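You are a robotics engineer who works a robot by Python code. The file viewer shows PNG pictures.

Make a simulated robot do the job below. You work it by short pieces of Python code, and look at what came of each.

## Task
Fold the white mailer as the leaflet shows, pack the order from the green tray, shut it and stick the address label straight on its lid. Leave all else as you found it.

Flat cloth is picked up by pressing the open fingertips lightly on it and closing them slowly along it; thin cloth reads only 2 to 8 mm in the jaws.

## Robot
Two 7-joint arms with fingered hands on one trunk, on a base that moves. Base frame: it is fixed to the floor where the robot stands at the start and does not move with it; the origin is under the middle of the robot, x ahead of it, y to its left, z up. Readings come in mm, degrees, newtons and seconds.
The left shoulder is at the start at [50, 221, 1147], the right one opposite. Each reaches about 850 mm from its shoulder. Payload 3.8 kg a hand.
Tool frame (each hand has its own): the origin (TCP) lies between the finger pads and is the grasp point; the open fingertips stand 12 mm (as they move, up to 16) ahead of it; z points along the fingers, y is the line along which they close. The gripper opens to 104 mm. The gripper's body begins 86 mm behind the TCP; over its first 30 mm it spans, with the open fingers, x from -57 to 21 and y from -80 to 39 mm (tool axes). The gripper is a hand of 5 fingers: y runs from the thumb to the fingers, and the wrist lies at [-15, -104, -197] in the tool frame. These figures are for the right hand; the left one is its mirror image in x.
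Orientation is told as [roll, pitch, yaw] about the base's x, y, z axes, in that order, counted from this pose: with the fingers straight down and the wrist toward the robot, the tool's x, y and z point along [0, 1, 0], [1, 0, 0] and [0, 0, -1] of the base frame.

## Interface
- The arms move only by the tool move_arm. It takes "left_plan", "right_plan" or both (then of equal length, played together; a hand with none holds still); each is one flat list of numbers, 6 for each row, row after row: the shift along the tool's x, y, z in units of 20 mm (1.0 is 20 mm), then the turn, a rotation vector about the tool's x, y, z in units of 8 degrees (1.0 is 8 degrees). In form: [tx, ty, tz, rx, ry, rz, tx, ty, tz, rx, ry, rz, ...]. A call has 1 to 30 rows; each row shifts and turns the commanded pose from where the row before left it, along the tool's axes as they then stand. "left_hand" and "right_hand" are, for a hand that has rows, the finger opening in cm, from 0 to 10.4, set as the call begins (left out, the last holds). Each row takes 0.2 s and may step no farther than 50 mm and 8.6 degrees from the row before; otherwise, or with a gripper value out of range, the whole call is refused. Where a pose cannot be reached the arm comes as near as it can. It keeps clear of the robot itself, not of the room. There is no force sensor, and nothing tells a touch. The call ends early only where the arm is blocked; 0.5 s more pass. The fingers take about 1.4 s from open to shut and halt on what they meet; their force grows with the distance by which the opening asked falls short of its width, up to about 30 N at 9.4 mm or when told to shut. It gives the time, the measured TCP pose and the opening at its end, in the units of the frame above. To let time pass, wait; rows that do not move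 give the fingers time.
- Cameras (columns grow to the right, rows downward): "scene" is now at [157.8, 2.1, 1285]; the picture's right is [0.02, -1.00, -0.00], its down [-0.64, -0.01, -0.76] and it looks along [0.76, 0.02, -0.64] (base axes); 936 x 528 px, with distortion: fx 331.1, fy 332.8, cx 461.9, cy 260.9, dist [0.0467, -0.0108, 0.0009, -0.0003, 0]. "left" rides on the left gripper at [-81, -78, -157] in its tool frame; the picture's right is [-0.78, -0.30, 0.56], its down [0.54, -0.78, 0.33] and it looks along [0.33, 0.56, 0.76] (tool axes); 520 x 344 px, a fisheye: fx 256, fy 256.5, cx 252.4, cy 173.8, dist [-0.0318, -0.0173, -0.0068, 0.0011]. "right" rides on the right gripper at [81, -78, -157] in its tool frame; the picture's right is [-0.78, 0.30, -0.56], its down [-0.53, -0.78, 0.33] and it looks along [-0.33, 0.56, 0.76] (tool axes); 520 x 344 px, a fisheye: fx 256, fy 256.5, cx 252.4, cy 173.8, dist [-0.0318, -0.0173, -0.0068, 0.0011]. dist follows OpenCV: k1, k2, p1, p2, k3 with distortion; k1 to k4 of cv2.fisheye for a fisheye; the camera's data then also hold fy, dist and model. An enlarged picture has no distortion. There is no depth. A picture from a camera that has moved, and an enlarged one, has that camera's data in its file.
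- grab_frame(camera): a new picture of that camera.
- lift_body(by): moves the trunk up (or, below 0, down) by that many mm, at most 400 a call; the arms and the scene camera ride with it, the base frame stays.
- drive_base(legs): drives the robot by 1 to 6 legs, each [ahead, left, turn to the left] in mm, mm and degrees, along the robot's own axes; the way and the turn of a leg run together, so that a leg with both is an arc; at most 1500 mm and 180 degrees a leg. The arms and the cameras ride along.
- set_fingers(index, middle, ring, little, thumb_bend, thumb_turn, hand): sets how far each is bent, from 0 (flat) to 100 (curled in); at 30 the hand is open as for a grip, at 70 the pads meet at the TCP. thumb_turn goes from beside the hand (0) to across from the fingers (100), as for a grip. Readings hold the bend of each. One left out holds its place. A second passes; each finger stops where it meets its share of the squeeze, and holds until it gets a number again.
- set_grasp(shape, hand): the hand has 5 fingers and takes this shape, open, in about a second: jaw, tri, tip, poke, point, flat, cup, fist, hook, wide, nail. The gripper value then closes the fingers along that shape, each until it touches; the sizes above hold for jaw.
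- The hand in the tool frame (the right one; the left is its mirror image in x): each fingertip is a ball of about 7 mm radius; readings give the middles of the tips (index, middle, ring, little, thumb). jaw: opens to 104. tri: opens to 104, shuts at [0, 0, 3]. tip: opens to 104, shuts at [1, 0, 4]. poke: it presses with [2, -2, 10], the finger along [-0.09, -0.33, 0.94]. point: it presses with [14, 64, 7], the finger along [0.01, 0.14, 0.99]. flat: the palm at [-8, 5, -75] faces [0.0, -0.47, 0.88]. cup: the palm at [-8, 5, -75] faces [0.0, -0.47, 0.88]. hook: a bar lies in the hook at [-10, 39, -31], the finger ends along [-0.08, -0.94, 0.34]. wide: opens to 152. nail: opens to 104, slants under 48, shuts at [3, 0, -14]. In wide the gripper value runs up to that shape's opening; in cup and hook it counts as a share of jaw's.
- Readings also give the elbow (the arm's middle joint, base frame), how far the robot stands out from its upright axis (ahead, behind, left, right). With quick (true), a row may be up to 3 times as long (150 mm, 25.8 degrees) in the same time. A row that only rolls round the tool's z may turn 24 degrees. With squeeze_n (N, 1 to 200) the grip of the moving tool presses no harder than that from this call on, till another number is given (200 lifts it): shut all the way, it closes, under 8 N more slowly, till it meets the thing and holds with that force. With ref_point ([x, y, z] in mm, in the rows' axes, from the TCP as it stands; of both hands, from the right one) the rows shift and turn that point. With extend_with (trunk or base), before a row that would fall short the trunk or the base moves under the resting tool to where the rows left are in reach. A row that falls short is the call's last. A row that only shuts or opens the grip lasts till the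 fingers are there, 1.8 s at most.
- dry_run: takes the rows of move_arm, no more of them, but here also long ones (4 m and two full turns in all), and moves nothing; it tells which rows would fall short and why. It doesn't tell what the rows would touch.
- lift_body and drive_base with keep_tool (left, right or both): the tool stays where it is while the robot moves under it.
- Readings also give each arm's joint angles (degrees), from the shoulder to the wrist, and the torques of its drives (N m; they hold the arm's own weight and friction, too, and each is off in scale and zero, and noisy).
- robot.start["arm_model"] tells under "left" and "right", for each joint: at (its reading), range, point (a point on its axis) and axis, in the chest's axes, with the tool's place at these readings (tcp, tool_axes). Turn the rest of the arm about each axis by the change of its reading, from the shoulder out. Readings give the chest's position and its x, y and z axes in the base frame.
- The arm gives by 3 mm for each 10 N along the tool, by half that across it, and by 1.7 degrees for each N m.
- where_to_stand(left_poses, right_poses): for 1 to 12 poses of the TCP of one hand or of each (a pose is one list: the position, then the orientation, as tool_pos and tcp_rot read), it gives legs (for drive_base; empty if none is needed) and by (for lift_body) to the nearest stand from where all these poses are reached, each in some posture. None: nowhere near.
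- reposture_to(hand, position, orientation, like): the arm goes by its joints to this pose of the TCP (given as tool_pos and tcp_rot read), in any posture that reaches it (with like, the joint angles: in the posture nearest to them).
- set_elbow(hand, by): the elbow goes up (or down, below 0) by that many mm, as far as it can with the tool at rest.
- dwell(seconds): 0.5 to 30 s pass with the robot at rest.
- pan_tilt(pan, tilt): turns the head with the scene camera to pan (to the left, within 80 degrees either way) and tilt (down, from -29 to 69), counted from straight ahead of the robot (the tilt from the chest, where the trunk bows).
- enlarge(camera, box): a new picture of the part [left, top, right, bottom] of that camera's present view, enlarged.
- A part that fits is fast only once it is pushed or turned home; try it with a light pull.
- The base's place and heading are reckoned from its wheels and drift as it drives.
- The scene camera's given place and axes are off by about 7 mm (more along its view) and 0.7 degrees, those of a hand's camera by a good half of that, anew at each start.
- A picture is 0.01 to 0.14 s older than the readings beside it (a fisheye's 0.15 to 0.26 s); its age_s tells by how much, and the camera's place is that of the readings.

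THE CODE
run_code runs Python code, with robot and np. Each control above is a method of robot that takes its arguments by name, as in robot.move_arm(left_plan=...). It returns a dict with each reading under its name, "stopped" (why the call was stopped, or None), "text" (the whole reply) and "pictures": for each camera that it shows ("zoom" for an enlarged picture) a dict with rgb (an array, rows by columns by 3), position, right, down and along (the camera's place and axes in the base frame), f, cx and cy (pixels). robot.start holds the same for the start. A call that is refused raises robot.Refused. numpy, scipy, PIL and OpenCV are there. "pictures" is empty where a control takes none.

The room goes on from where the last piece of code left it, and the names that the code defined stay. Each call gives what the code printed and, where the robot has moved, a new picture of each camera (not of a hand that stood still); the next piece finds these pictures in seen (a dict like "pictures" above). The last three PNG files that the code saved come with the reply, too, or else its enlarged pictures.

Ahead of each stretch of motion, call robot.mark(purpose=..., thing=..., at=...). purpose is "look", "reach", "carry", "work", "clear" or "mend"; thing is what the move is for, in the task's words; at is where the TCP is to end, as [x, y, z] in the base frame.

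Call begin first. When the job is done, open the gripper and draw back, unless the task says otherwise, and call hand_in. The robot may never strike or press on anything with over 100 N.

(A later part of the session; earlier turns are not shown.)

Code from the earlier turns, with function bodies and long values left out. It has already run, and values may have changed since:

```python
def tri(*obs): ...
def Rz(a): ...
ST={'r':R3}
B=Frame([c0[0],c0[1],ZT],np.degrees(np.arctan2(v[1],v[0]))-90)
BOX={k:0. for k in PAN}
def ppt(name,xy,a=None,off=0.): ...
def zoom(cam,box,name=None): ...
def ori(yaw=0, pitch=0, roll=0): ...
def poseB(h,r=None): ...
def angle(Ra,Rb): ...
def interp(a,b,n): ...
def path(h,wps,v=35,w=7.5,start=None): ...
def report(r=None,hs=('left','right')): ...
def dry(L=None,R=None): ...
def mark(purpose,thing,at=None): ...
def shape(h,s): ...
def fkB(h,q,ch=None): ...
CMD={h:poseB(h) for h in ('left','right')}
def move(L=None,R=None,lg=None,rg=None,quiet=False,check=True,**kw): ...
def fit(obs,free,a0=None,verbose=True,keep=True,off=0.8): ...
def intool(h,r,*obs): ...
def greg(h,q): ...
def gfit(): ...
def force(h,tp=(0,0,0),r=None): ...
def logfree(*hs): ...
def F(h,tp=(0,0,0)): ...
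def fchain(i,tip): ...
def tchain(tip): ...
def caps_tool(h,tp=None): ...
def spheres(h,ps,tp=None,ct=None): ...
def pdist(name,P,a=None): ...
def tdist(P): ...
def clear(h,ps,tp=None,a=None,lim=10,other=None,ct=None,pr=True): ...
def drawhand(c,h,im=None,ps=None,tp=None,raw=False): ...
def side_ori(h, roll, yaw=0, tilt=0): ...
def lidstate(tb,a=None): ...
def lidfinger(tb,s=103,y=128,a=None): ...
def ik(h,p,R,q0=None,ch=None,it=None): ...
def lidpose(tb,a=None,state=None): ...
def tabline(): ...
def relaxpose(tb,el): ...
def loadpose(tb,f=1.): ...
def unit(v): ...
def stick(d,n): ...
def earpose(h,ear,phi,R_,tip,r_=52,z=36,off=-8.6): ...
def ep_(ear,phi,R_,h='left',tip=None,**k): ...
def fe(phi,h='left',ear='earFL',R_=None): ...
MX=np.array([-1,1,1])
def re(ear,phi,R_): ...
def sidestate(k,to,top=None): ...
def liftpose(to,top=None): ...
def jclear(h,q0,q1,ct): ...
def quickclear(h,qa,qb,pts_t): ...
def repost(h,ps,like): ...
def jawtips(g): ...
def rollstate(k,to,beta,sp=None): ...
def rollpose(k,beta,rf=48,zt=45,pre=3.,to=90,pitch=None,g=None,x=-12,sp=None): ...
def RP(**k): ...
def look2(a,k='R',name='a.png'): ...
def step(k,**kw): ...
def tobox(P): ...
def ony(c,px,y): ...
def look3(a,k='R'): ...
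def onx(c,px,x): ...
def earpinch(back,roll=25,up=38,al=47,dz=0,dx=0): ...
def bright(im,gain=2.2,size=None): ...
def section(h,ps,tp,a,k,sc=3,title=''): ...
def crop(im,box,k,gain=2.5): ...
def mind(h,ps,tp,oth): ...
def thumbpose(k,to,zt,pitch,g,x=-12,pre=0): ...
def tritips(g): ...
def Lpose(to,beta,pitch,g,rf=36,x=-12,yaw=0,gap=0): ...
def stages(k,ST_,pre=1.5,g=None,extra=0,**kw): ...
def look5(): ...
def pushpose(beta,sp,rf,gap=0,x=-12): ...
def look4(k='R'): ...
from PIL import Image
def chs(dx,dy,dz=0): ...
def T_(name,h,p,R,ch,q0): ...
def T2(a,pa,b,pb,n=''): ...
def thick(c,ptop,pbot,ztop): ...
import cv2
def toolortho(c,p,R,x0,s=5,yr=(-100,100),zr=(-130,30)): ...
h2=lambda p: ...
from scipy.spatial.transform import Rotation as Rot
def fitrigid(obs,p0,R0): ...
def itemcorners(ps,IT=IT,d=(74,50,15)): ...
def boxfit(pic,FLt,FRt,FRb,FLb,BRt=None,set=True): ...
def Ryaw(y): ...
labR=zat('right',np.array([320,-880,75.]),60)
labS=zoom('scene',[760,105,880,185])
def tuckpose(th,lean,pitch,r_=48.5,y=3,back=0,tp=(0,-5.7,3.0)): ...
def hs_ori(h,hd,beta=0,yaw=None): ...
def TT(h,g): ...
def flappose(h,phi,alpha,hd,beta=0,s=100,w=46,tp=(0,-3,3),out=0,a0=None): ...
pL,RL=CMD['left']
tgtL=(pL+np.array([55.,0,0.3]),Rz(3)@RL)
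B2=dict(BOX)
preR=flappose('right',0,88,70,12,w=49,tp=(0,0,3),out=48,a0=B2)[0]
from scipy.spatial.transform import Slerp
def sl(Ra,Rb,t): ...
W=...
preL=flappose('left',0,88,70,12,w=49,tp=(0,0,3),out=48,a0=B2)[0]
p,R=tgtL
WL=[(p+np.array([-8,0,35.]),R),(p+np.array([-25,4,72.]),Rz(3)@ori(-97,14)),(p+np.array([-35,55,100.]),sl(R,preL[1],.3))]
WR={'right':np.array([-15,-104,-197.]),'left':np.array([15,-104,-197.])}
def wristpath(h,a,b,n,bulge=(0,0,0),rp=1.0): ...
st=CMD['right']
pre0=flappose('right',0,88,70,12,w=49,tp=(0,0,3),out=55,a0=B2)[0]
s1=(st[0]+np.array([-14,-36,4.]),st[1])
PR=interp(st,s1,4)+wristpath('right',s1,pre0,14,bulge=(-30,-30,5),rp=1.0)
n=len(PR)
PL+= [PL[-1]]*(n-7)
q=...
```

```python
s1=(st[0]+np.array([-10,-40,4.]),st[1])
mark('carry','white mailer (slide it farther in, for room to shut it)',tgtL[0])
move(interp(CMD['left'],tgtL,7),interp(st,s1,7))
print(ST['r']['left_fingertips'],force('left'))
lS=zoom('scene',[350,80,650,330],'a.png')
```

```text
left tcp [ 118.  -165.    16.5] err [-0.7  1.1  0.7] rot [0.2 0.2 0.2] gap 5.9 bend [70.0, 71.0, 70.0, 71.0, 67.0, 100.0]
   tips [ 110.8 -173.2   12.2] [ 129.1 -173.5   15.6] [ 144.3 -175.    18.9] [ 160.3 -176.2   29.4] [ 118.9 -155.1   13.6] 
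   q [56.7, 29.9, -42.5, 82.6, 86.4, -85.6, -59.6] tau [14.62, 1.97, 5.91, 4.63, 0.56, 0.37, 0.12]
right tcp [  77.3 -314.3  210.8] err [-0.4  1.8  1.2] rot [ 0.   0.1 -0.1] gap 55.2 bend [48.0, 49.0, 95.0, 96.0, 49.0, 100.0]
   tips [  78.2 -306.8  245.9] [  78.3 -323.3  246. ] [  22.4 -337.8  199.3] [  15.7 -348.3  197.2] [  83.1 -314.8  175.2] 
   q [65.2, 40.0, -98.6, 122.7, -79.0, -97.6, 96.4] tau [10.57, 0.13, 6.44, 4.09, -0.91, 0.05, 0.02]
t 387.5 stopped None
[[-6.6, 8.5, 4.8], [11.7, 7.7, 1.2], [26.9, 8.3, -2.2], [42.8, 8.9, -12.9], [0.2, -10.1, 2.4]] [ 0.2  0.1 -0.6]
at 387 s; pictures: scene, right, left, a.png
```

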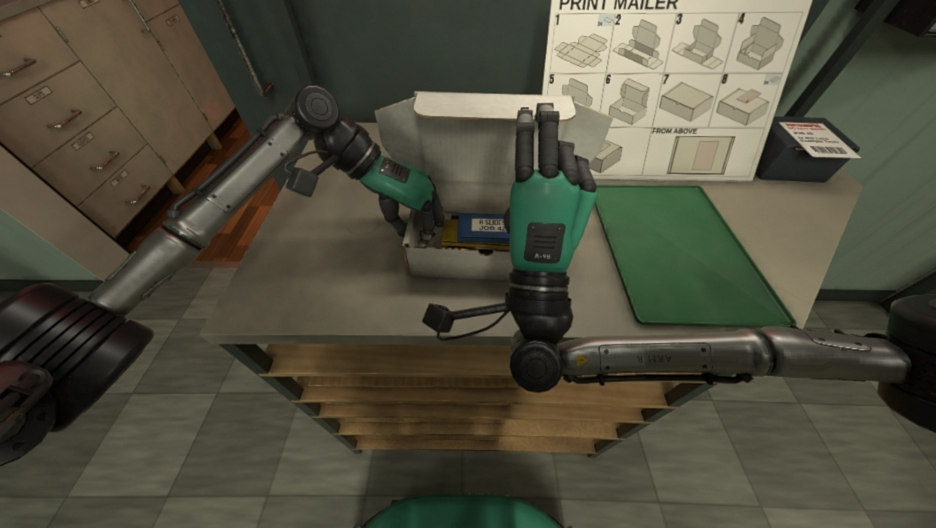

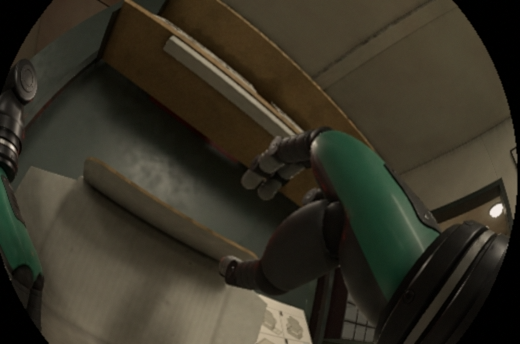

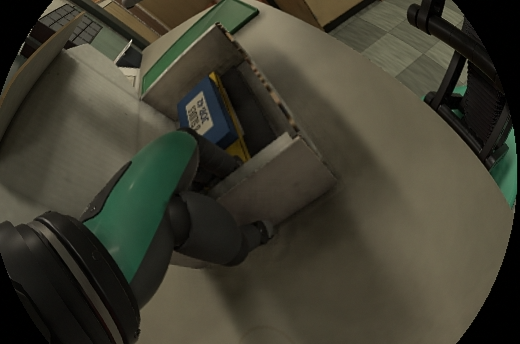

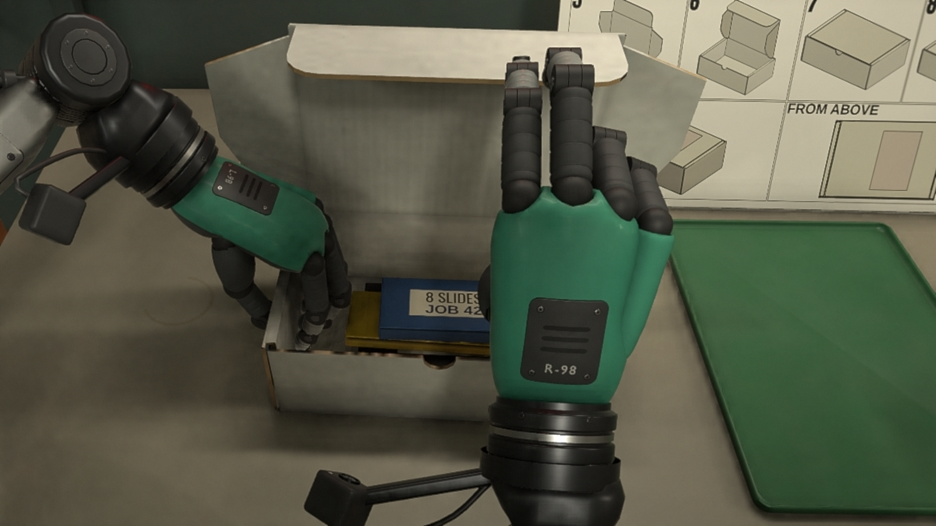

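```python
obs=[(lS,(289,24),'lid',(287,105.5),0),(lS,(625,34),'lid',(287,-105.5),0),(lS,(205,64),'flapL',(257,164.5)),(lS,(705,78),'flapR',(257,-164.5)),(lS,(263,347),'outL',(-74.5,183),-1),(lS,(277,409),'outL',(-74.5,114.5),-1)]
a=dict(BOX); a.update(x=125)
fit(obs,['x','y','yaw','lid'],a0=a,keep=True)
print({k:round(BOX[k],1) for k in ('x','y','yaw','lid','tuck')})
B2=dict(BOX)
pre0=flappose('right',0,88,70,12,w=49,tp=(0,0,3),out=52)[0]
preL=flappose('left',0,88,70,12,w=49,tp=(0,0,3),out=52)[0]
PR=wristpath('right',CMD['right'],pre0,14,bulge=(-30,-30,5))
p,R=CMD['left']
e2_=(p+np.array([-25,4,74.]),Rz(3)@ori(-97,14))
PL=[(p,R),(p+np.array([0,0.5,3.]),R)]+path('left',[(p+np.array([-8,0,35.]),R),e2_],v=20,start=(p+np.array([0,0.5,3.]),R))
n1=len(PL)
PL+=wristpath('left',e2_,preL,16,bulge=(-25,25,15))
q=np.array(ST['r']['left_joint angles'])
for ps in PL:
    q,e1,e2,Pj=ik('left',*ps,q); print(ps[0].round(),q.round().astype(int),round(e1,1),Pj[5].round(),end=' '); clear('left',ps,jawtips(24)*MX,lim=20)
PRf=PR+[PR[-1]]*(len(PL)-len(PR))
print(dry(PL,PRf))
```

```text
{'x': 126.1, 'y': -279.3, 'yaw': -1.4, 'lid': 1.5} res [1.2 1.5 1.4 1.7 0.6 0.3]
{'x': 126.1, 'y': -279.3, 'yaw': -1.4, 'lid': 1.5, 'tuck': 89.4}
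[ 119. -166.   16.] [ 58  31 -46  83  89 -84 -60] 0.0 [143. -52. 207.]    left base/middle3 4, base/index3 4, table/thumb3 4, spL/little1 5, inL/little1 5, earBL/middle3 6, table/middle3 6, table/index3 6, earBL/little1 6
[ 119. -166.   19.] [ 60  33 -48  83  91 -82 -60] 0.0 [143. -52. 210.]    left earBL/middle3 5, spL/little1 5, inL/little1 5, earBL/ring3 6, inL/index3 6, earFL/index3 6, base/middle3 7, earBL/little1 7, base/index3 7
[ 115. -166.   35.] [ 62  35 -50  85  93 -82 -58] 0.0 [139. -52. 226.]    left earBL/ring3 6, inL/index3 6, earFL/index3 7, inL/middle3 7, earFL/middle3 7, earBL/middle3 8, inL/ring3 8, earBL/little3 8, earBL/little2 9
[ 111. -166.   51.] [ 65  36 -52  87  96 -81 -56] 0.0 [135. -52. 242.]    left earBL/ring3 6, inL/index3 6, earFL/index3 7, inL/middle3 8, earFL/middle3 8, earBL/little3 9, inL/ring3 9, outL/thumb3 9, inL/little3 10
[ 105. -165.   64.] [ 64  39 -51  88 100 -80 -57] 0.0 [130. -39. 247.]    left inL/index3 5, inL/middle3 6, earFL/index3 7, inL/ring3 7, spL/index3 8, earFL/middle3 8, spL/ring3 8, spL/middle3 9, spL/little3 10
[  99. -163.   77.] [ 64  41 -50  90 104 -79 -58] 0.0 [125. -27. 252.]    left spL/index3 6, inL/index3 6, spL/middle3 7, inL/middle3 7, spL/ring3 9, inL/ring3 9, earFL/index3 10, outL/thumb3 11, spL/thumb3 11
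[  94. -162.   90.] [ 62  43 -48  92 107 -78 -58] 0.0 [119. -14. 256.]    left outL/thumb3 15, spL/thumb3 15, spL/index3 15, inL/index3 15, spL/middle3 16, inL/middle3 16, outL/index3 19, spL/ring3 19, inL/ring3 19
[  86. -163.  101.] [ 60  45 -46  94 110 -75 -53] 0.0 [108.  -3. 256.]    left 
[  81. -164.  113.] [ 57  47 -43  97 112 -71 -47] 0.0 [ 98.   8. 255.]    left 
[  78. -164.  125.] [ 54  48 -40  99 114 -68 -42] 0.0 [ 89.  18. 254.]    left 
[  78. -163.  136.] [ 51  49 -36 101 115 -65 -36] 0.0 [ 80.  28. 252.]    left 
[  80. -162.  147.] [ 47  50 -33 102 115 -62 -30] 0.0 [ 73.  36. 250.]    left 
[  85. -159.  156.] [ 44  50 -29 104 115 -59 -25] 0.0 [ 66.  44. 248.]    left 
[  92. -155.  165.] [ 41  50 -26 105 114 -56 -19] 0.0 [ 60.  51. 244.]    left 
[ 100. -151.  173.] [ 38  50 -23 105 113 -53 -12] 0.0 [ 54.  57. 241.]    left 
[ 110. -144.  179.] [ 36  50 -21 106 112 -49  -6] 0.0 [ 50.  63. 237.]    left 
[ 121. -137.  183.] [ 34  50 -19 106 110 -46   1] 0.0 [ 46.  68. 233.]    left 
[ 133. -129.  186.] [ 32  50 -18 107 107 -42   8] 0.0 [ 43.  71. 228.]    left 
[ 146. -119.  187.] [ 31  50 -18 107 105 -38  16] 0.0 [ 41.  75. 222.]    left flapL/middle2 17, flapL/middle3 18, flapL/ring2 19
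[ 160. -109.  186.] [ 30  51 -18 107 101 -34  24] 0.0 [ 39.  77. 217.]    left flapL/middle3 14, flapL/middle2 15, flapL/ring3 18, flapL/index3 19, flapL/index2 20
[174. -98. 183.] [ 30  52 -19 106  97 -30  34] 0.0 [ 38.  78. 210.]    left flapL/index3 13, flapL/middle3 16
[187. -86. 178.] [ 29  53 -20 106  90 -27  46] 0.0 [ 39.  79. 204.]    left 
[201. -73. 170.] [ 29  52 -19 105  81 -26  59] 0.0 [ 39.  79. 196.]    left 
every row is in reach
left fingertips at the last pose, as now bent (base frame): [[764.0, 834.0, 1028.0], [764.0, 841.0, 1011.0], [765.0, 847.0, 996.0], [767.0, 861.0, 983.0], [746.0, 839.0, 1021.0]]
right fingertips at the last pose, as now bent (base frame): [[614.0, 441.0, 1029.0], [612.0, 439.0, 1013.0], [539.0, 425.0, 1009.0], [533.0, 420.0, 1000.0], [562.0, 489.0, 1022.0]]
at 387 s; pictures: scene
```

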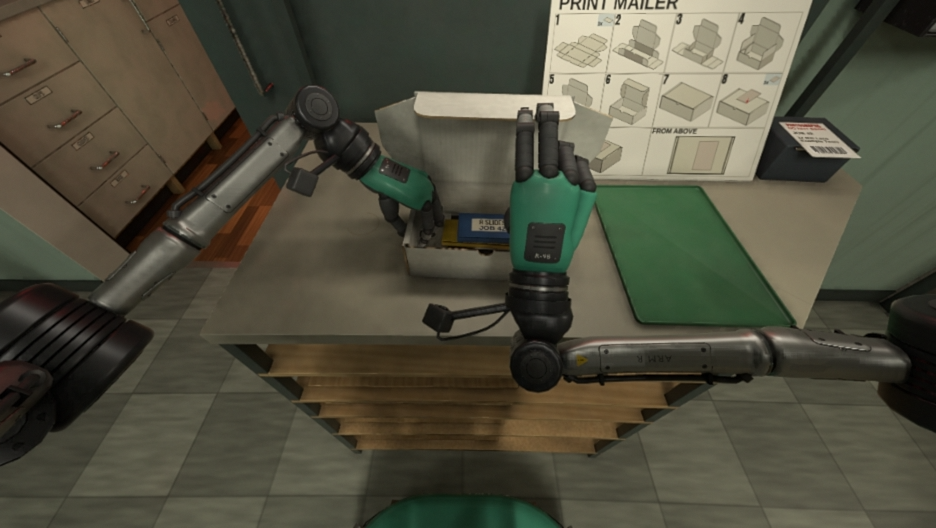

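```python
preL=flappose('left',0,88,70,12,w=49,tp=(0,0,3),out=58)[0]
PL=PL[:n1]+wristpath('left',e2_,preL,16,bulge=(-28,30,15))
PRf=wristpath('right',CMD['right'],pre0,len(PL),bulge=(-30,-30,5))
mark('reach','side flaps of the lid',pre0[0])
move(PL,PRf,lg=2.6)
shape('left','tri')
report(hs=('left',))
lS=zoom('scene',[330,60,680,300],'a.png')
```

```text
left tcp [202.1 -65.9 169.5] err [ 1.   1.3 -0.6] rot [-0.4  0.2  0.2] gap 26.3 bend [60.0, 61.0, 61.0, 60.0, 60.0, 100.0]
   tips [223.3 -65.2 174.8] [221.1 -61.1 158. ] [218.6 -55.1 144.1] [216.8 -39.5 131.6] [182.9 -75.2 169.4] 
   q [27.6, 51.2, -17.3, 105.4, 81.9, -26.9, 57.6] tau [10.47, 7.06, 6.93, 5.42, 0.08, 1.06, 0.02]
right tcp [ 193.  -487.3  169.7] err [ 2.1  1.3 -0.4] rot [0.2 0.  0.1] gap 55.2 bend [48.0, 49.0, 95.0, 96.0, 49.0, 100.0]
   tips [ 227.4 -495.2  176.2] [ 226.5 -497.8  160. ] [ 165.3 -539.7  156.2] [ 160.6 -547.1  147. ] [ 160.4 -471.7  168.8] 
   q [53.6, 80.6, -58.8, 109.6, -5.6, 1.6, 167.6] tau [10.14, 6.08, 8.97, 2.36, 0.0, 0.21, -0.11]
t 392.7 stopped None
left tri 98.0 [31.0, 31.0, 93.0, 93.0, 34.0, 98.0] [[-9.3, 58.1, 3.2], [9.2, 57.6, 4.7], [25.2, -8.2, -51.0], [36.2, -7.9, -56.4], [0.1, -57.8, 1.8]] None
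left tcp [201.8 -65.8 169.4] err [ 0.7  1.4 -0.7] rot [-0.   0.1  0.2] gap 98.0 bend [31.0, 31.0, 93.0, 93.0, 34.0, 98.0]
   tips [258.5 -51.9 177.7] [257.2 -49.8 159.3] [176.3 -16.3 155.4] [174.1  -9.  145.7] [147.7 -86.1 169. ] 
   q [27.6, 51.2, -17.3, 105.5, 81.7, -26.9, 57.7] tau [10.84, 6.85, 7.31, 4.97, 0.12, 1.02, -0.04]
t 393.6 stopped None
at 394 s; pictures: scene, right, left, a.png
```

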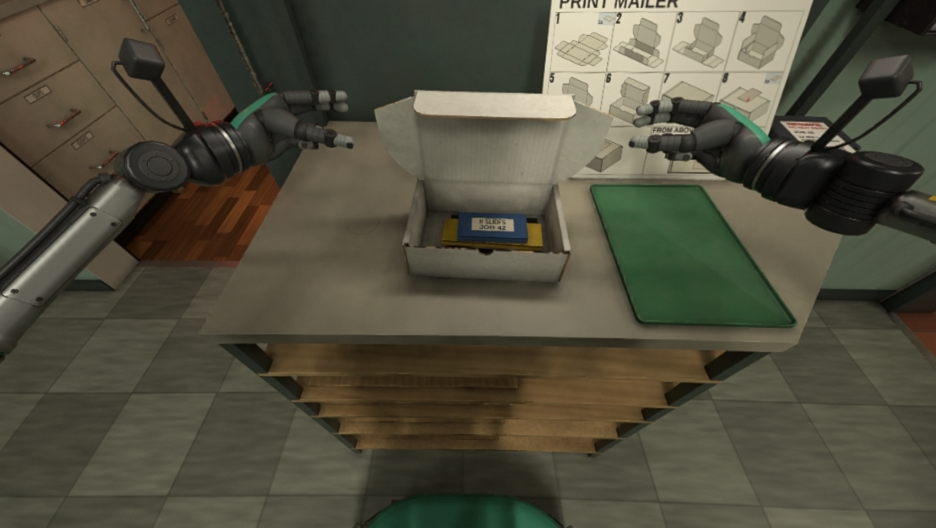

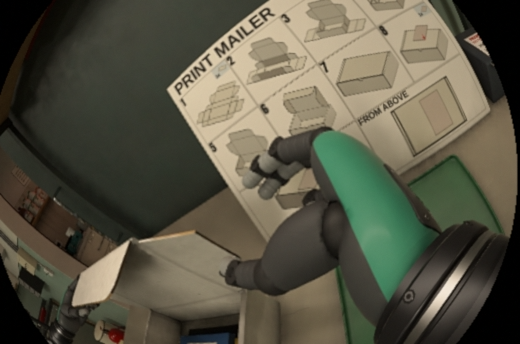

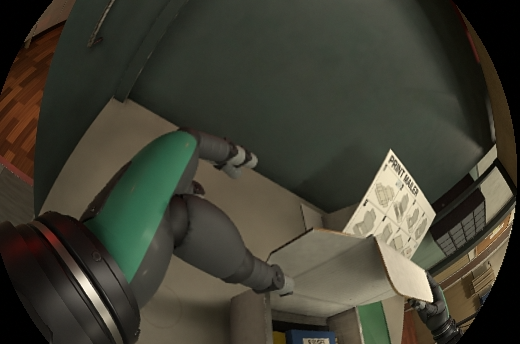

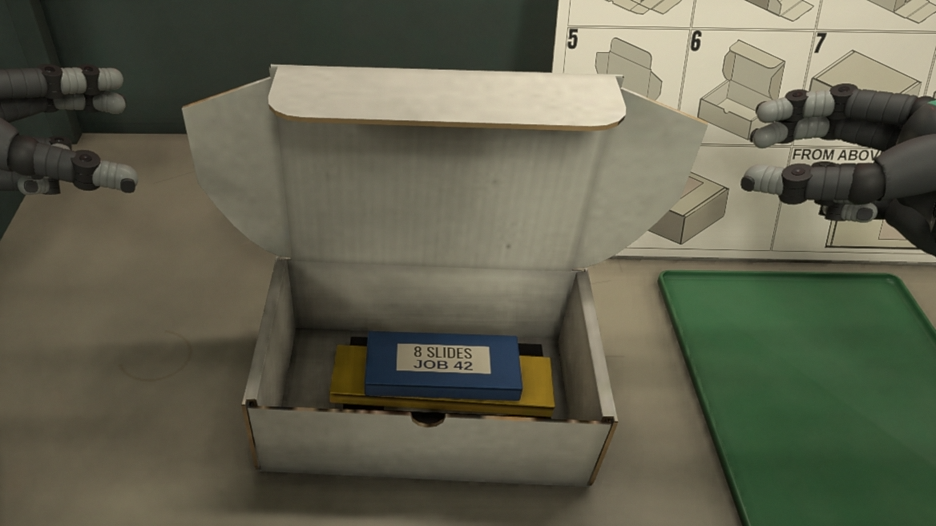

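```python
fR=zoom('right',[60,205,280,344]); bright(fR['rgb'],1.5,(1040,1040)).save('a.png')
fL=zoom('left',[230,205,450,344]); bright(fL['rgb'],1.5,(1040,1040)).save('b.png')
lf=zoom('right',[345,0,500,170]); bright(lf['rgb'],1.4,(1040,1040)).save('c.png')
```

```text
at 394 s; pictures: a.png, b.png, c.png
```

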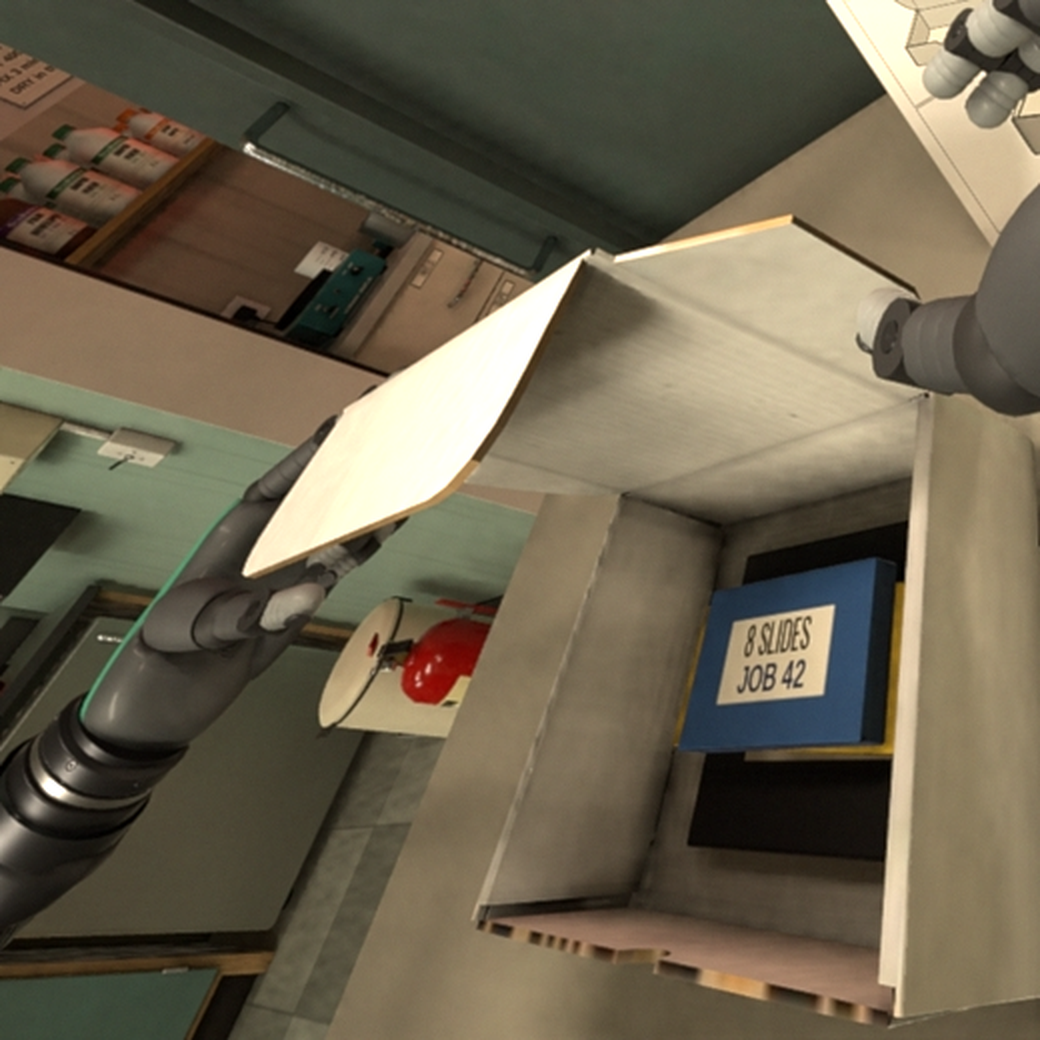

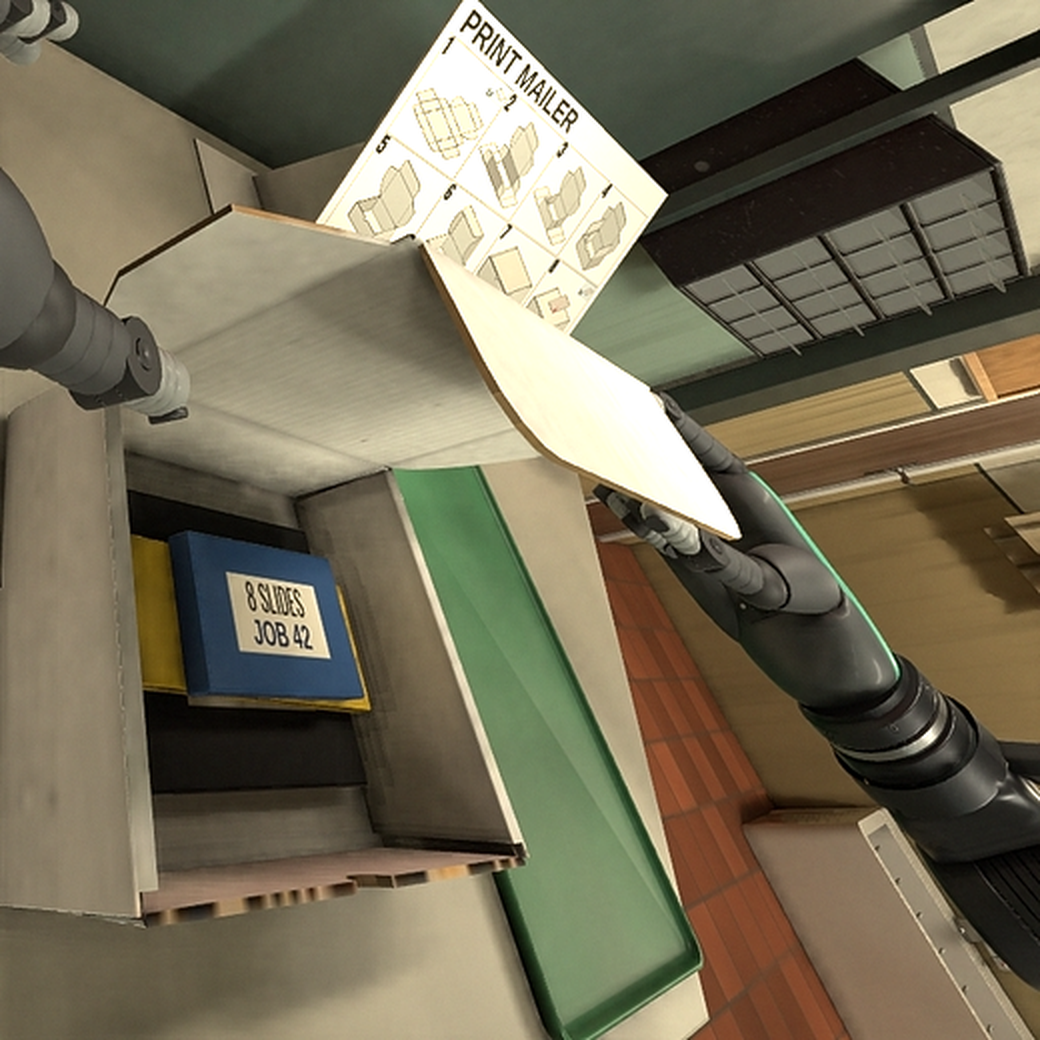

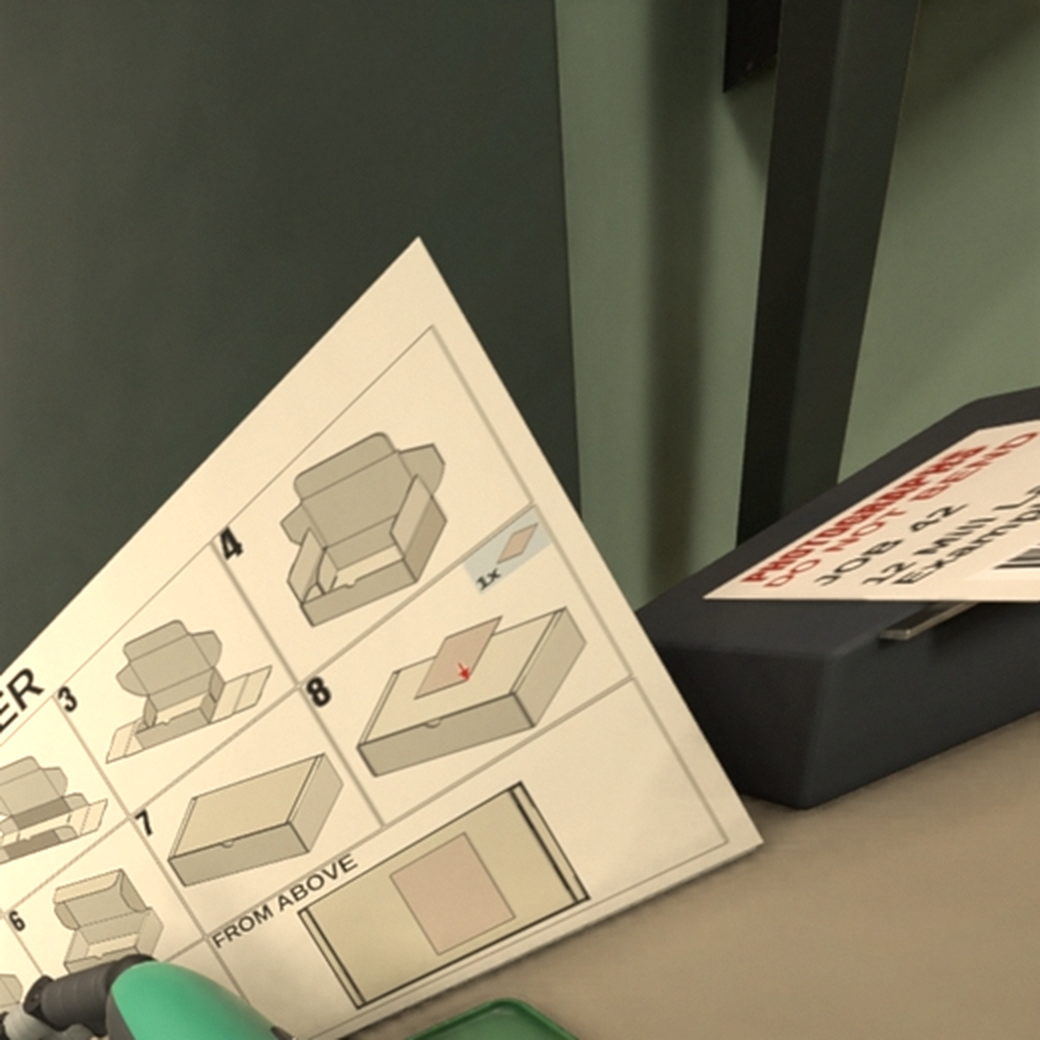

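```python
H=cv2.getPerspectiveTransform(np.float32([(298,912),(521,782),(589,901),(359,1008)]),np.float32([(74.5,116),(74.5,-116),(-74.5,-116),(-74.5,116)]))
print(cv2.perspectiveTransform(np.float32([[(389,873),(467,832),(515,917),(438,955)]]),H).round(1))
cR,cL,cs=B.cam(fR),B.cam(fL),B.cam(lS)
for n,ob in [('flapR top',[(cR,h2((792,222))),(cs,(707,124))]),('flapL top',[(cL,h2((232,211))),(cs,(182,108))]),('FL top',[(cL,h2((141,920))),(cs,(244,403)),(cR,h2((476,920)))]),('FR top',[(cR,h2((897,1017))),(cs,(617,421)),(cL,h2((527,854)))]),('tuck root R',[(cR,h2((583,256))),(cs,(616,75))]),('tuck root L',[(cL,h2((424,243))),(cs,(277,66))]),('hingeR',[(cL,h2((388,468))),(cs,(585,269)),(cR,h2((928,396)))])]:
    P,e=tri(*ob); print(n,P.round(1),tobox(P).round(1),e)
print(tobox(ppt('flapR',(257,-163))),tobox(ppt('tuck',(286,99))))
FK=[(0,88,70),(8,87,63),(18,87,57),(28,87,51),(38,87,46),(48,87,41),(58,87,37),(68,87,33),(78,87,29),(86,87,26),(93,87,24)]
for h in ('left','right'):
    P0=path(h,[flappose(h,0,88.5,70,12,w=49,tp=(0,0,3))[0]],v=15)
    PF=[flappose(h,*t,12,w=49,tp=(0,0,3))[0] for t in FK[1:]]+[flappose(h,93,al,24,12,w=49,tp=(0,0,3))[0] for al in (80,72,64,56,48)]
    if h=='left': A_=P0,PF
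    else: B_=P0,PF
n=max(len(A_[0]),len(B_[0]))
print(dry(A_[0]+[A_[0][-1]]*(n-len(A_[0]))+A_[1],B_[0]+[B_[0][-1]]*(n-len(B_[0]))+B_[1]))
```

```text
[[[ 60.   17.2]
  [ 56.6 -59.9]
  [-54.9 -58.4]
  [-56.1  18.1]]]
flapR top [ 192.  -445.1  185.4] [  69.8 -164.2  185.4] [0.7, 0.7]
flapL top [ 199.3 -116.3  185.1] [ 69.3 164.7 185.1] [1.4, 1.4]
FL top [  53.9 -161.9   69. ] [-75.  115.6  69. ] [0.9, 1.0, 0.7]
FR top [  48.7 -394.    69.3] [ -74.6 -116.6   69.3] [0.8, 0.7, 0.6]
tuck root R [ 191.7 -381.8  214.4] [  68.  -100.9  214.4] [0.7, 0.7]
tuck root L [ 196.1 -180.4  214. ] [ 67.6 100.5 214. ] [1.0, 1.0]
hingeR [ 195.7 -394.8   70. ] [  72.4 -113.8   70. ] [1.3, 1.6, 0.5]
[  72.8 -163.   184.5] [ 72.4  99.  213.5]
every row is in reach
left fingertips at the last pose, as now bent (base frame): [[667.0, 821.0, 972.0], [666.0, 824.0, 954.0], [576.0, 825.0, 951.0], [570.0, 829.0, 941.0], [578.0, 745.0, 963.0]]
right fingertips at the last pose, as now bent (base frame): [[542.0, 564.0, 972.0], [538.0, 564.0, 955.0], [477.0, 606.0, 952.0], [469.0, 608.0, 943.0], [539.0, 635.0, 964.0]]
at 394 s; pictures: scene
```

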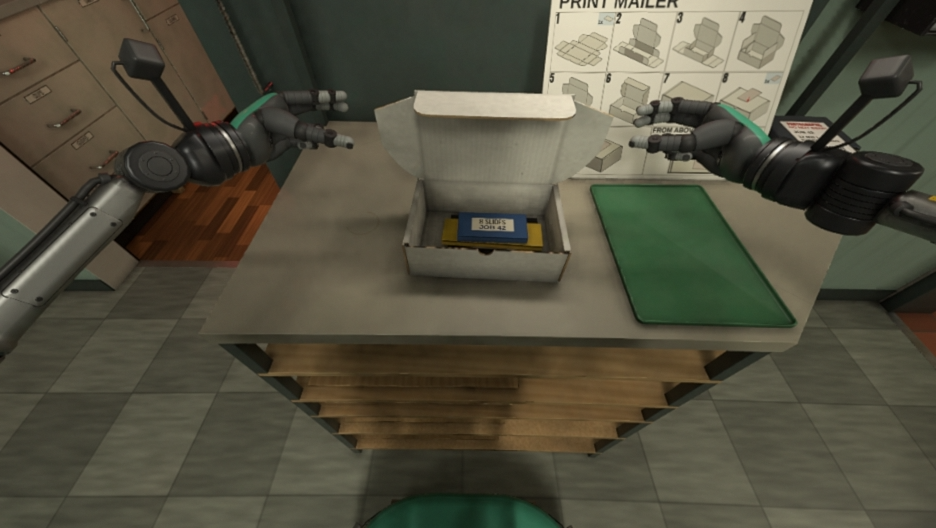

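```python
lf2=zoom('right',[385,68,475,165]); im=bright(lf2['rgb'],1.3,(1040,1040)); im.save('a.png')
lf3=zoom('right',[392,5,462,75]); im=bright(lf3['rgb'],1.3,(1040,1040)); im.save('b.png')
```

```text
at 394 s; pictures: a.png, b.png
```

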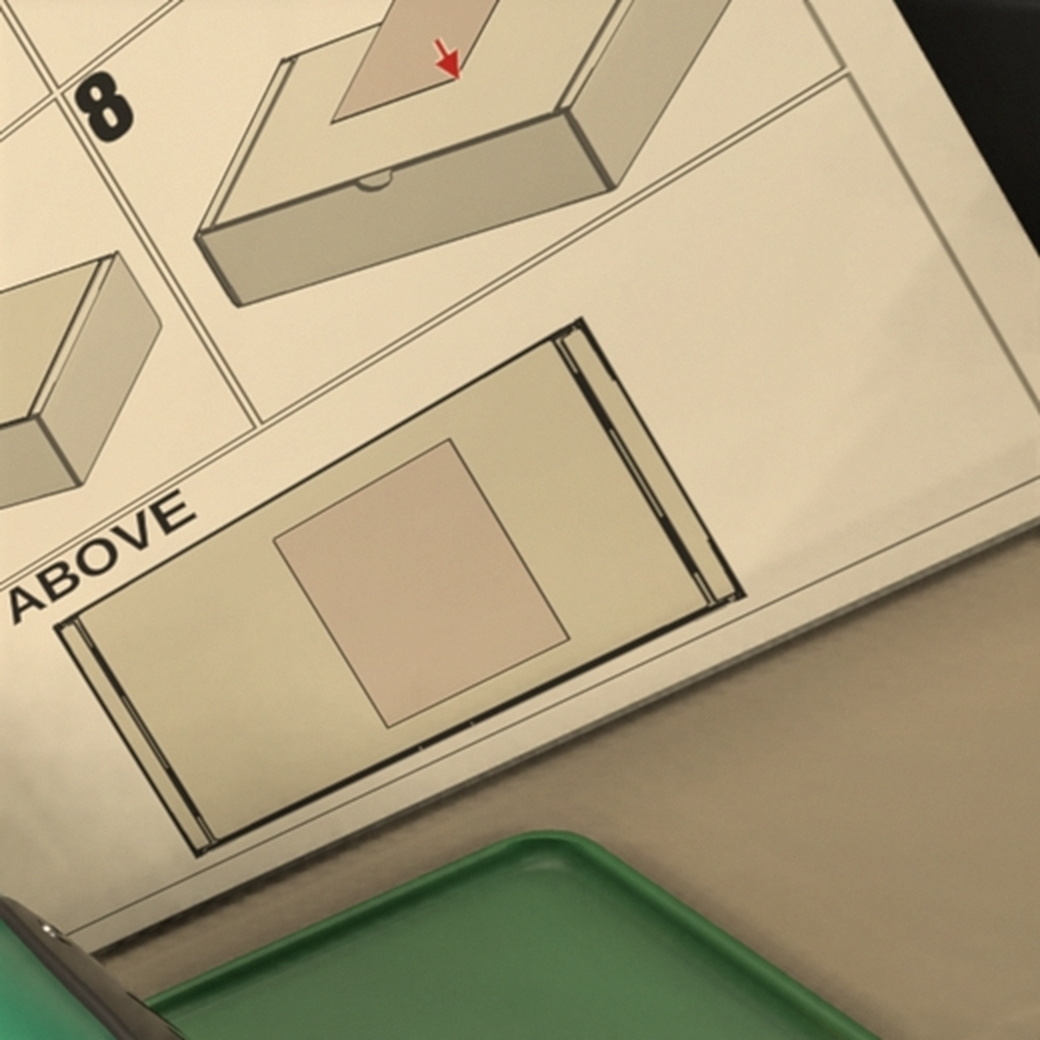

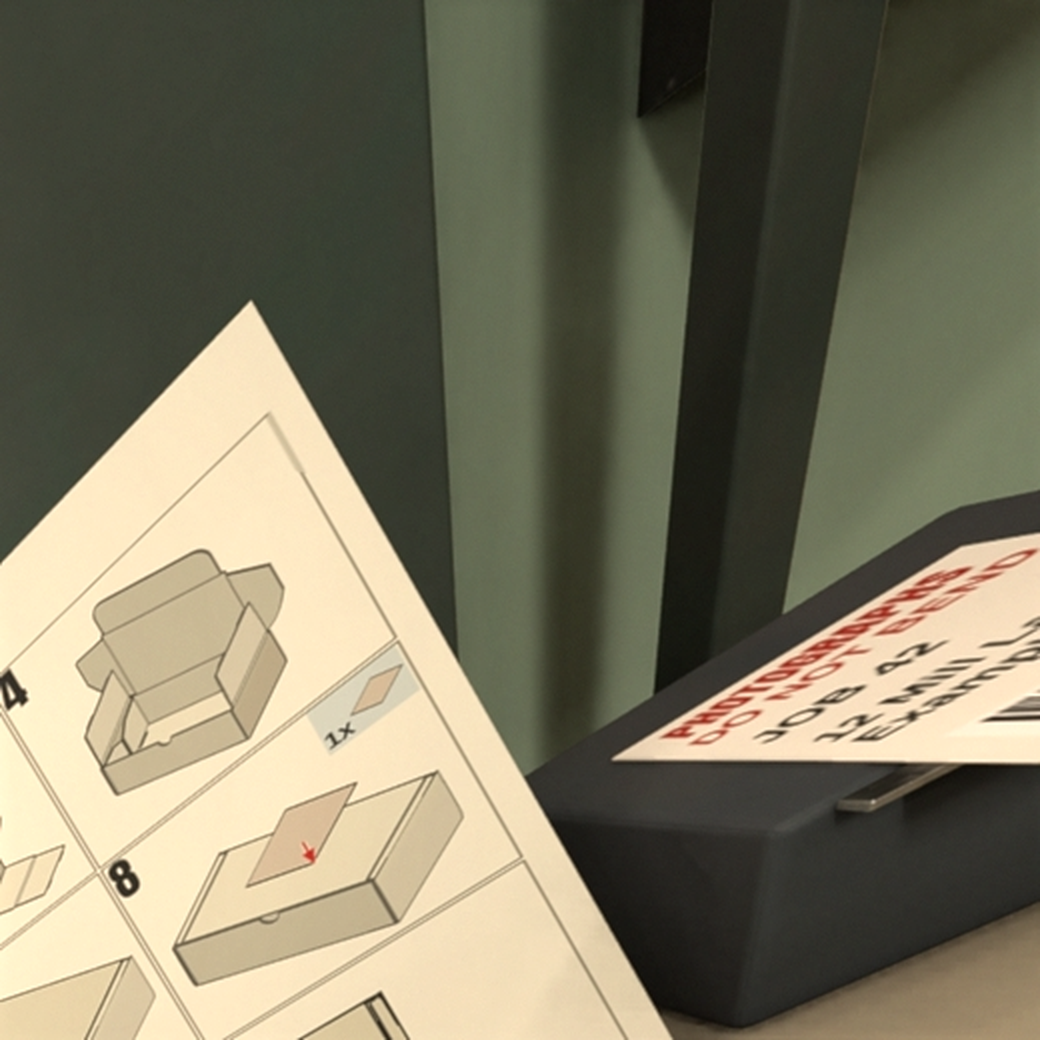

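```python
src=np.float32([(54,627),(582,318),(746,596),(197,857)]); dst=np.float32([(74.5,116),(74.5,-116),(-74.5,-116),(-74.5,116)])
H=cv2.getPerspectiveTransform(src,dst)
Lq=cv2.perspectiveTransform(np.float32([[(273,540),(450,438),(570,638),(388,727),(420,748),(472,723)]]),H)[0]; print(Lq.round(1),Lq[:4].mean(0))
im=np.array(bright(lf2['rgb'],1.3,(1040,1040)))
H2=cv2.getPerspectiveTransform(src,np.float32([(40,40),(40+928,40),(40+928,40+596),(40,40+596)]))
Image.fromarray(cv2.warpPerspective(im,H2,(1008,676))).save('a.png')
# the real label
cs=B.cam(labS); c=B.cam(labR)
LB=np.array([tri((cs,ps),(c,pr))[0] for ps,pr in [((221,102),(87,8)),((494,116),(238,194)),((741,341),(308,514)),((434,326),(133,312))]]); print(LB.round(1), [np.linalg.norm(LB[i]-LB[(i+1)%4]).round(1) for i in range(4)])
print(tri((cs,(221,102)),(B.cam(lf3),h2((612,760)))),tri((cs,(494,116)),(B.cam(lf3),h2((963,546)))))
```

```text
[[ 56.5  18. ]
 [ 56.8 -57.8]
 [-56.  -57.8]
 [-56.1  17.7]
 [-73.1  11.2]
 [-73.  -11. ]] [  0.3 -20. ]
[[ 417.6 -865.4   61.7]
 [ 412.6 -943.5   61.9]
 [ 298.3 -941.9   60. ]
 [ 303.3 -863.1   59.6]] [np.float64(78.3), np.float64(114.3), np.float64(79.0), np.float64(114.4)]
(array([ 374.2, -826.9,   85.2]), [0.5, 0.5]) (array([ 375.5, -904.6,   81.9]), [1.6, 1.6])
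at 394 s; pictures: a.png
```

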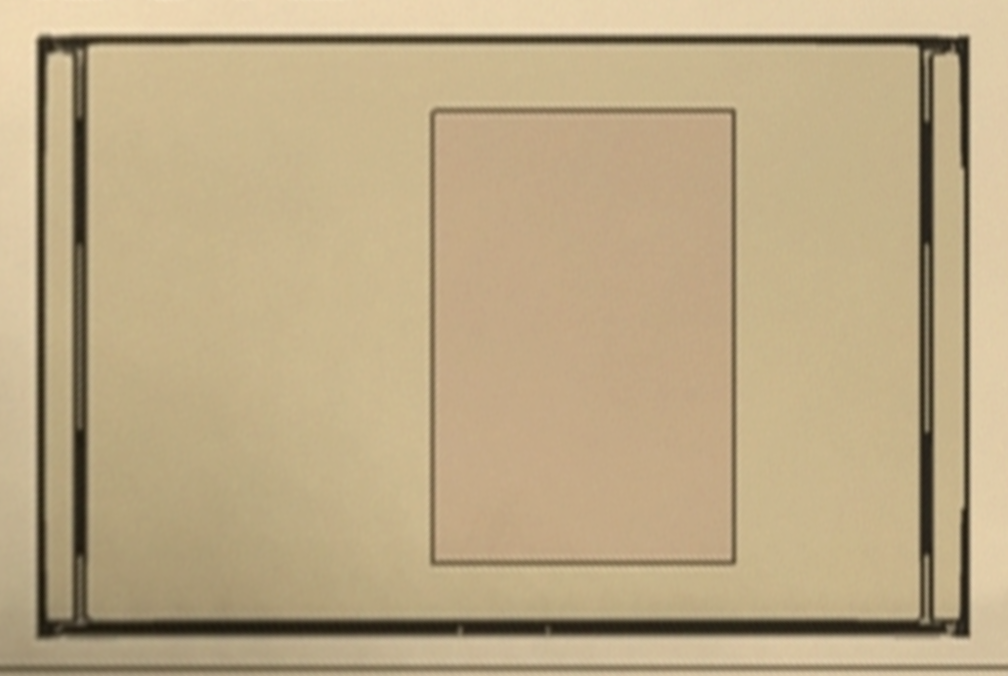

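```python
BOX.update(lid=3.1)
WF=50
gR=flappose('right',0,87.6,70,12,w=WF,tp=(0,0,3))[0]; gL=flappose('left',0,87.6,70,12,w=WF,tp=(0,0,3))[0]
q0=np.array(ST['r']['right_joint angles']); ql=np.array(ST['r']['left_joint angles'])
for like in (ql,np.array([20,35,-10,108,70,-35,55.])):
    q1,e1,e2,Pj=ik('right',*gR,like); print(q1.round(),e1,Pj[3].round())
    for t in np.linspace(0,1,9):
        o=fkB('right',q0+(q1-q0)*t); ps=(o[0],o[1]); print(round(t,2),ps[0].round(),round(angle(ps[1],gR[1]),1),end=' '); clear('right',ps,tritips(55),lim=15)
```

```text
[ 18.  49.  -9. 113.  64. -28.  72.] 0.005133280460259565 [-273. -698.  111.]
0.0 [ 191. -486.  172.] 0.1    right 
0.12 [ 201. -468.  183.] 3.0    right 
0.25 [ 208. -455.  190.] 4.9    right flapR/thumb3 6
0.38 [ 213. -445.  193.] 5.9    right flapR/thumb3 1
0.5 [ 215. -439.  192.] 6.0    right flapR/thumb3 -2, flapR/thumb2 13
0.62 [ 214. -435.  189.] 5.3    right flapR/thumb3 -1, flapR/thumb2 13
0.75 [ 210. -434.  183.] 4.0    right flapR/thumb3 4
0.88 [ 203. -434.  176.] 2.2    right flapR/thumb3 12
1.0 [ 191. -438.  170.] 0.0    right 
[ 17.  37.  -1. 113.  63. -37.  63.] 0.002259351762263156 [-273. -658.   73.]
0.0 [ 191. -486.  172.] 0.1    right 
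0.12 [ 204. -462.  188.] 4.0    right flapR/thumb3 10
0.25 [ 214. -444.  199.] 6.6    right flapR/thumb3 1
0.38 [ 221. -433.  204.] 7.8    right flapR/thumb3 -4, flapR/thumb2 11
0.5 [ 224. -426.  204.] 7.8    right flapR/thumb3 -6, flapR/thumb2 8, lid/thumb3 14
0.62 [ 223. -424.  199.] 6.8    right flapR/thumb3 -9, flapR/thumb2 6, lid/thumb3 12, flapR/ring2 14, flapR/ring3 15
0.75 [ 217. -426.  191.] 5.1    right flapR/thumb3 -3, flapR/thumb2 11, flapR/ring2 12, flapR/ring3 13, lid/thumb3 15
0.88 [ 207. -430.  181.] 2.8    right flapR/thumb3 8
1.0 [ 191. -438.  170.] 0.0    right
at 394 s; pictures: none, as the robot has not moved
```

```python
mark('reach','side flaps of the lid',gR[0])
r=robot.set_elbow(hand='right',by=-130); ST['r']=r; print(r['stopped']); report(hs=('right',)); print(B.frm(np.array(r['right_elbow'])),B.frm(np.array(r['left_elbow'])))
```

```text
None
right tcp [ 193.  -487.3  170. ] err [ 2.1  1.3 -0.1] rot [ 0.2  0.1 -0. ] gap 55.2 bend [48.0, 49.0, 95.0, 96.0, 49.0, 100.0]
   tips [ 227.4 -495.2  176.5] [ 226.4 -497.9  160.2] [ 165.1 -539.7  156.6] [ 160.5 -547.   147.5] [ 160.5 -471.7  169.2] 
   q [53.8, 80.6, -59.0, 109.7, -5.7, 1.4, 167.7] tau [10.53, 5.02, 9.03, 1.97, -0.12, 0.25, -0.13]
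t 394.4 stopped None
[-271.2 -765.5  259.8] [-269.8  184.3  127. ]
at 394 s; pictures: scene
```

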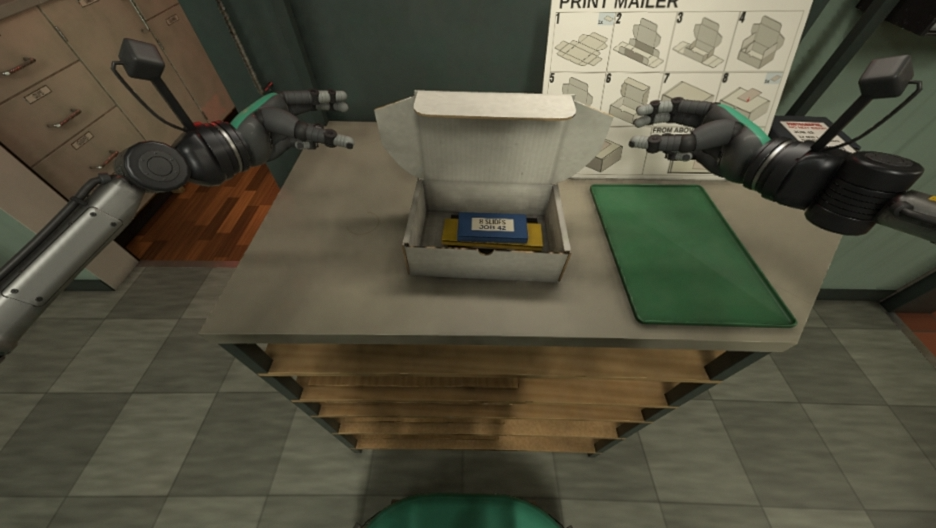

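```python
print(CMD['right'][0],CMD['left'][0])
move(interp(CMD['left'],gL,4),interp(CMD['right'],gR,4),lg=5.5)
print(B.frm(np.array(ST['r']['right_elbow'])))
```

```text
[ 190.9 -488.6  170.1] [201.1 -67.2 170.1]
left tcp [ 199.3 -122.4  169.2] err [ 0.3  1.8 -0.8] rot [-0.   0.1  0.2] gap 54.5 bend [49.0, 49.0, 95.0, 96.0, 49.0, 100.0]
   tips [ 234.1 -116.2  176.4] [ 233.5 -113.5  158.4] [174.3 -67.5 155.9] [170.4 -59.8 146.8] [ 166.7 -136.1  168.7] 
   q [29.7, 44.3, -21.0, 108.9, 62.5, -28.9, 72.2] tau [10.94, 5.28, 6.55, 5.41, 0.09, 1.25, -0.02]
right tcp [ 192.6 -436.1  171.2] err [1.1 1.5 1.2] rot [ 0.2  0.1 -0. ] gap 55.2 bend [48.0, 49.0, 95.0, 96.0, 49.0, 100.0]
   tips [ 227.  -444.   177.7] [ 226.  -446.7  161.4] [ 164.7 -488.5  157.8] [ 160.  -495.8  148.7] [ 160.  -420.5  170.4] 
   q [58.6, 75.4, -63.7, 113.2, 6.0, -7.2, 154.5] tau [11.01, 5.46, 8.54, 2.08, -0.33, 0.54, -0.13]
t 395.8 stopped None
[-251.6 -758.6  246.4]
at 396 s; pictures: scene, right, left
```

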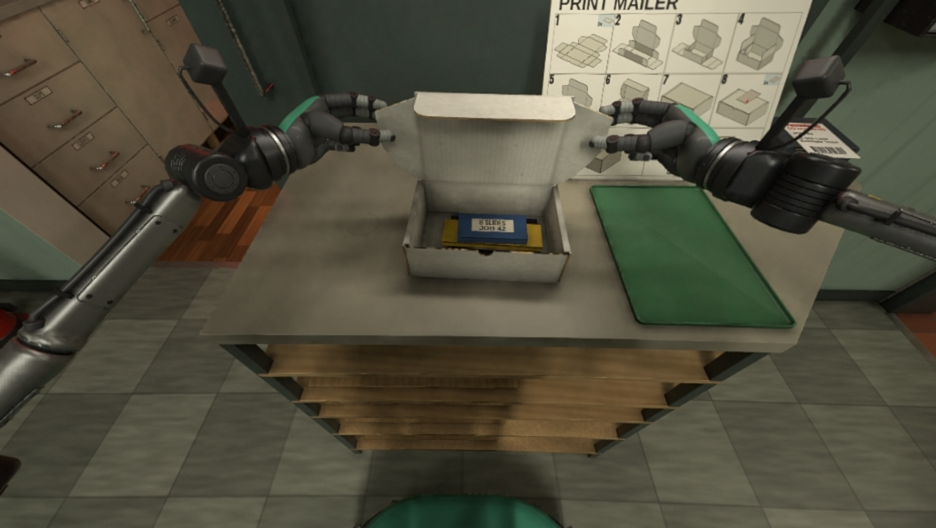

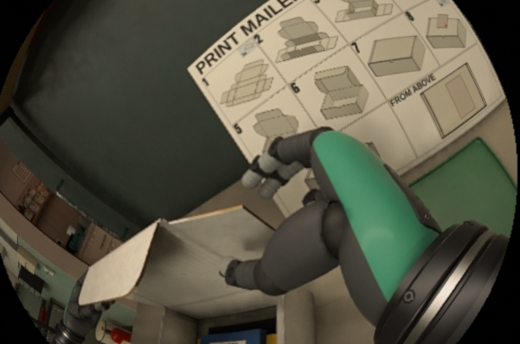

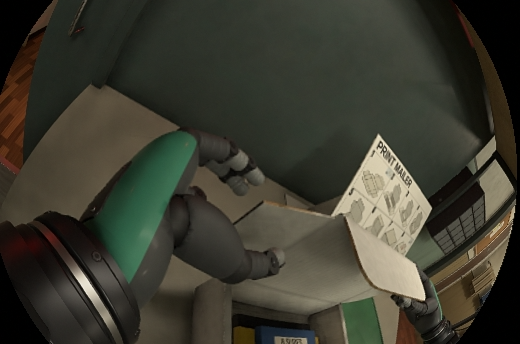

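```python
r=robot.set_elbow(hand='right',by=-130); ST['r']=r; print(r['stopped']); report(hs=('right',)); print(B.frm(np.array(r['right_elbow'])))
print(tobox(poseB('left')[0]),tobox(poseB('right')[0]),tobox(gL[0]),tobox(gR[0]))
fR=zoom('right',[150,150,310,310]); bright(fR['rgb'],1.5,(800,800)).save('a.png')
fL=zoom('left',[200,150,360,310]); bright(fL['rgb'],1.5,(800,800)).save('b.png')
```

```text
None
right tcp [ 192.2 -436.5  171.2] err [0.7 1.2 1.2] rot [0.1 0.2 0.1] gap 55.2 bend [48.0, 49.0, 95.0, 96.0, 49.0, 100.0]
   tips [ 226.6 -444.3  177.6] [ 225.6 -447.   161.4] [ 164.4 -488.9  157.9] [ 159.8 -496.3  148.8] [ 159.6 -420.9  170.4] 
   q [19.2, 50.8, -10.7, 113.3, 63.6, -26.9, 74.5] tau [11.08, 6.16, 7.1, 4.83, -0.06, 1.35, -0.11]
t 397.5 stopped None
[-269.2 -706.9  116. ]
[ 69.4 159.  169.3] [  69.8 -155.6  171.2] [ 69.1 156.8 170. ] [  69.1 -156.8  170. ]
at 398 s; pictures: scene, a.png, b.png
```

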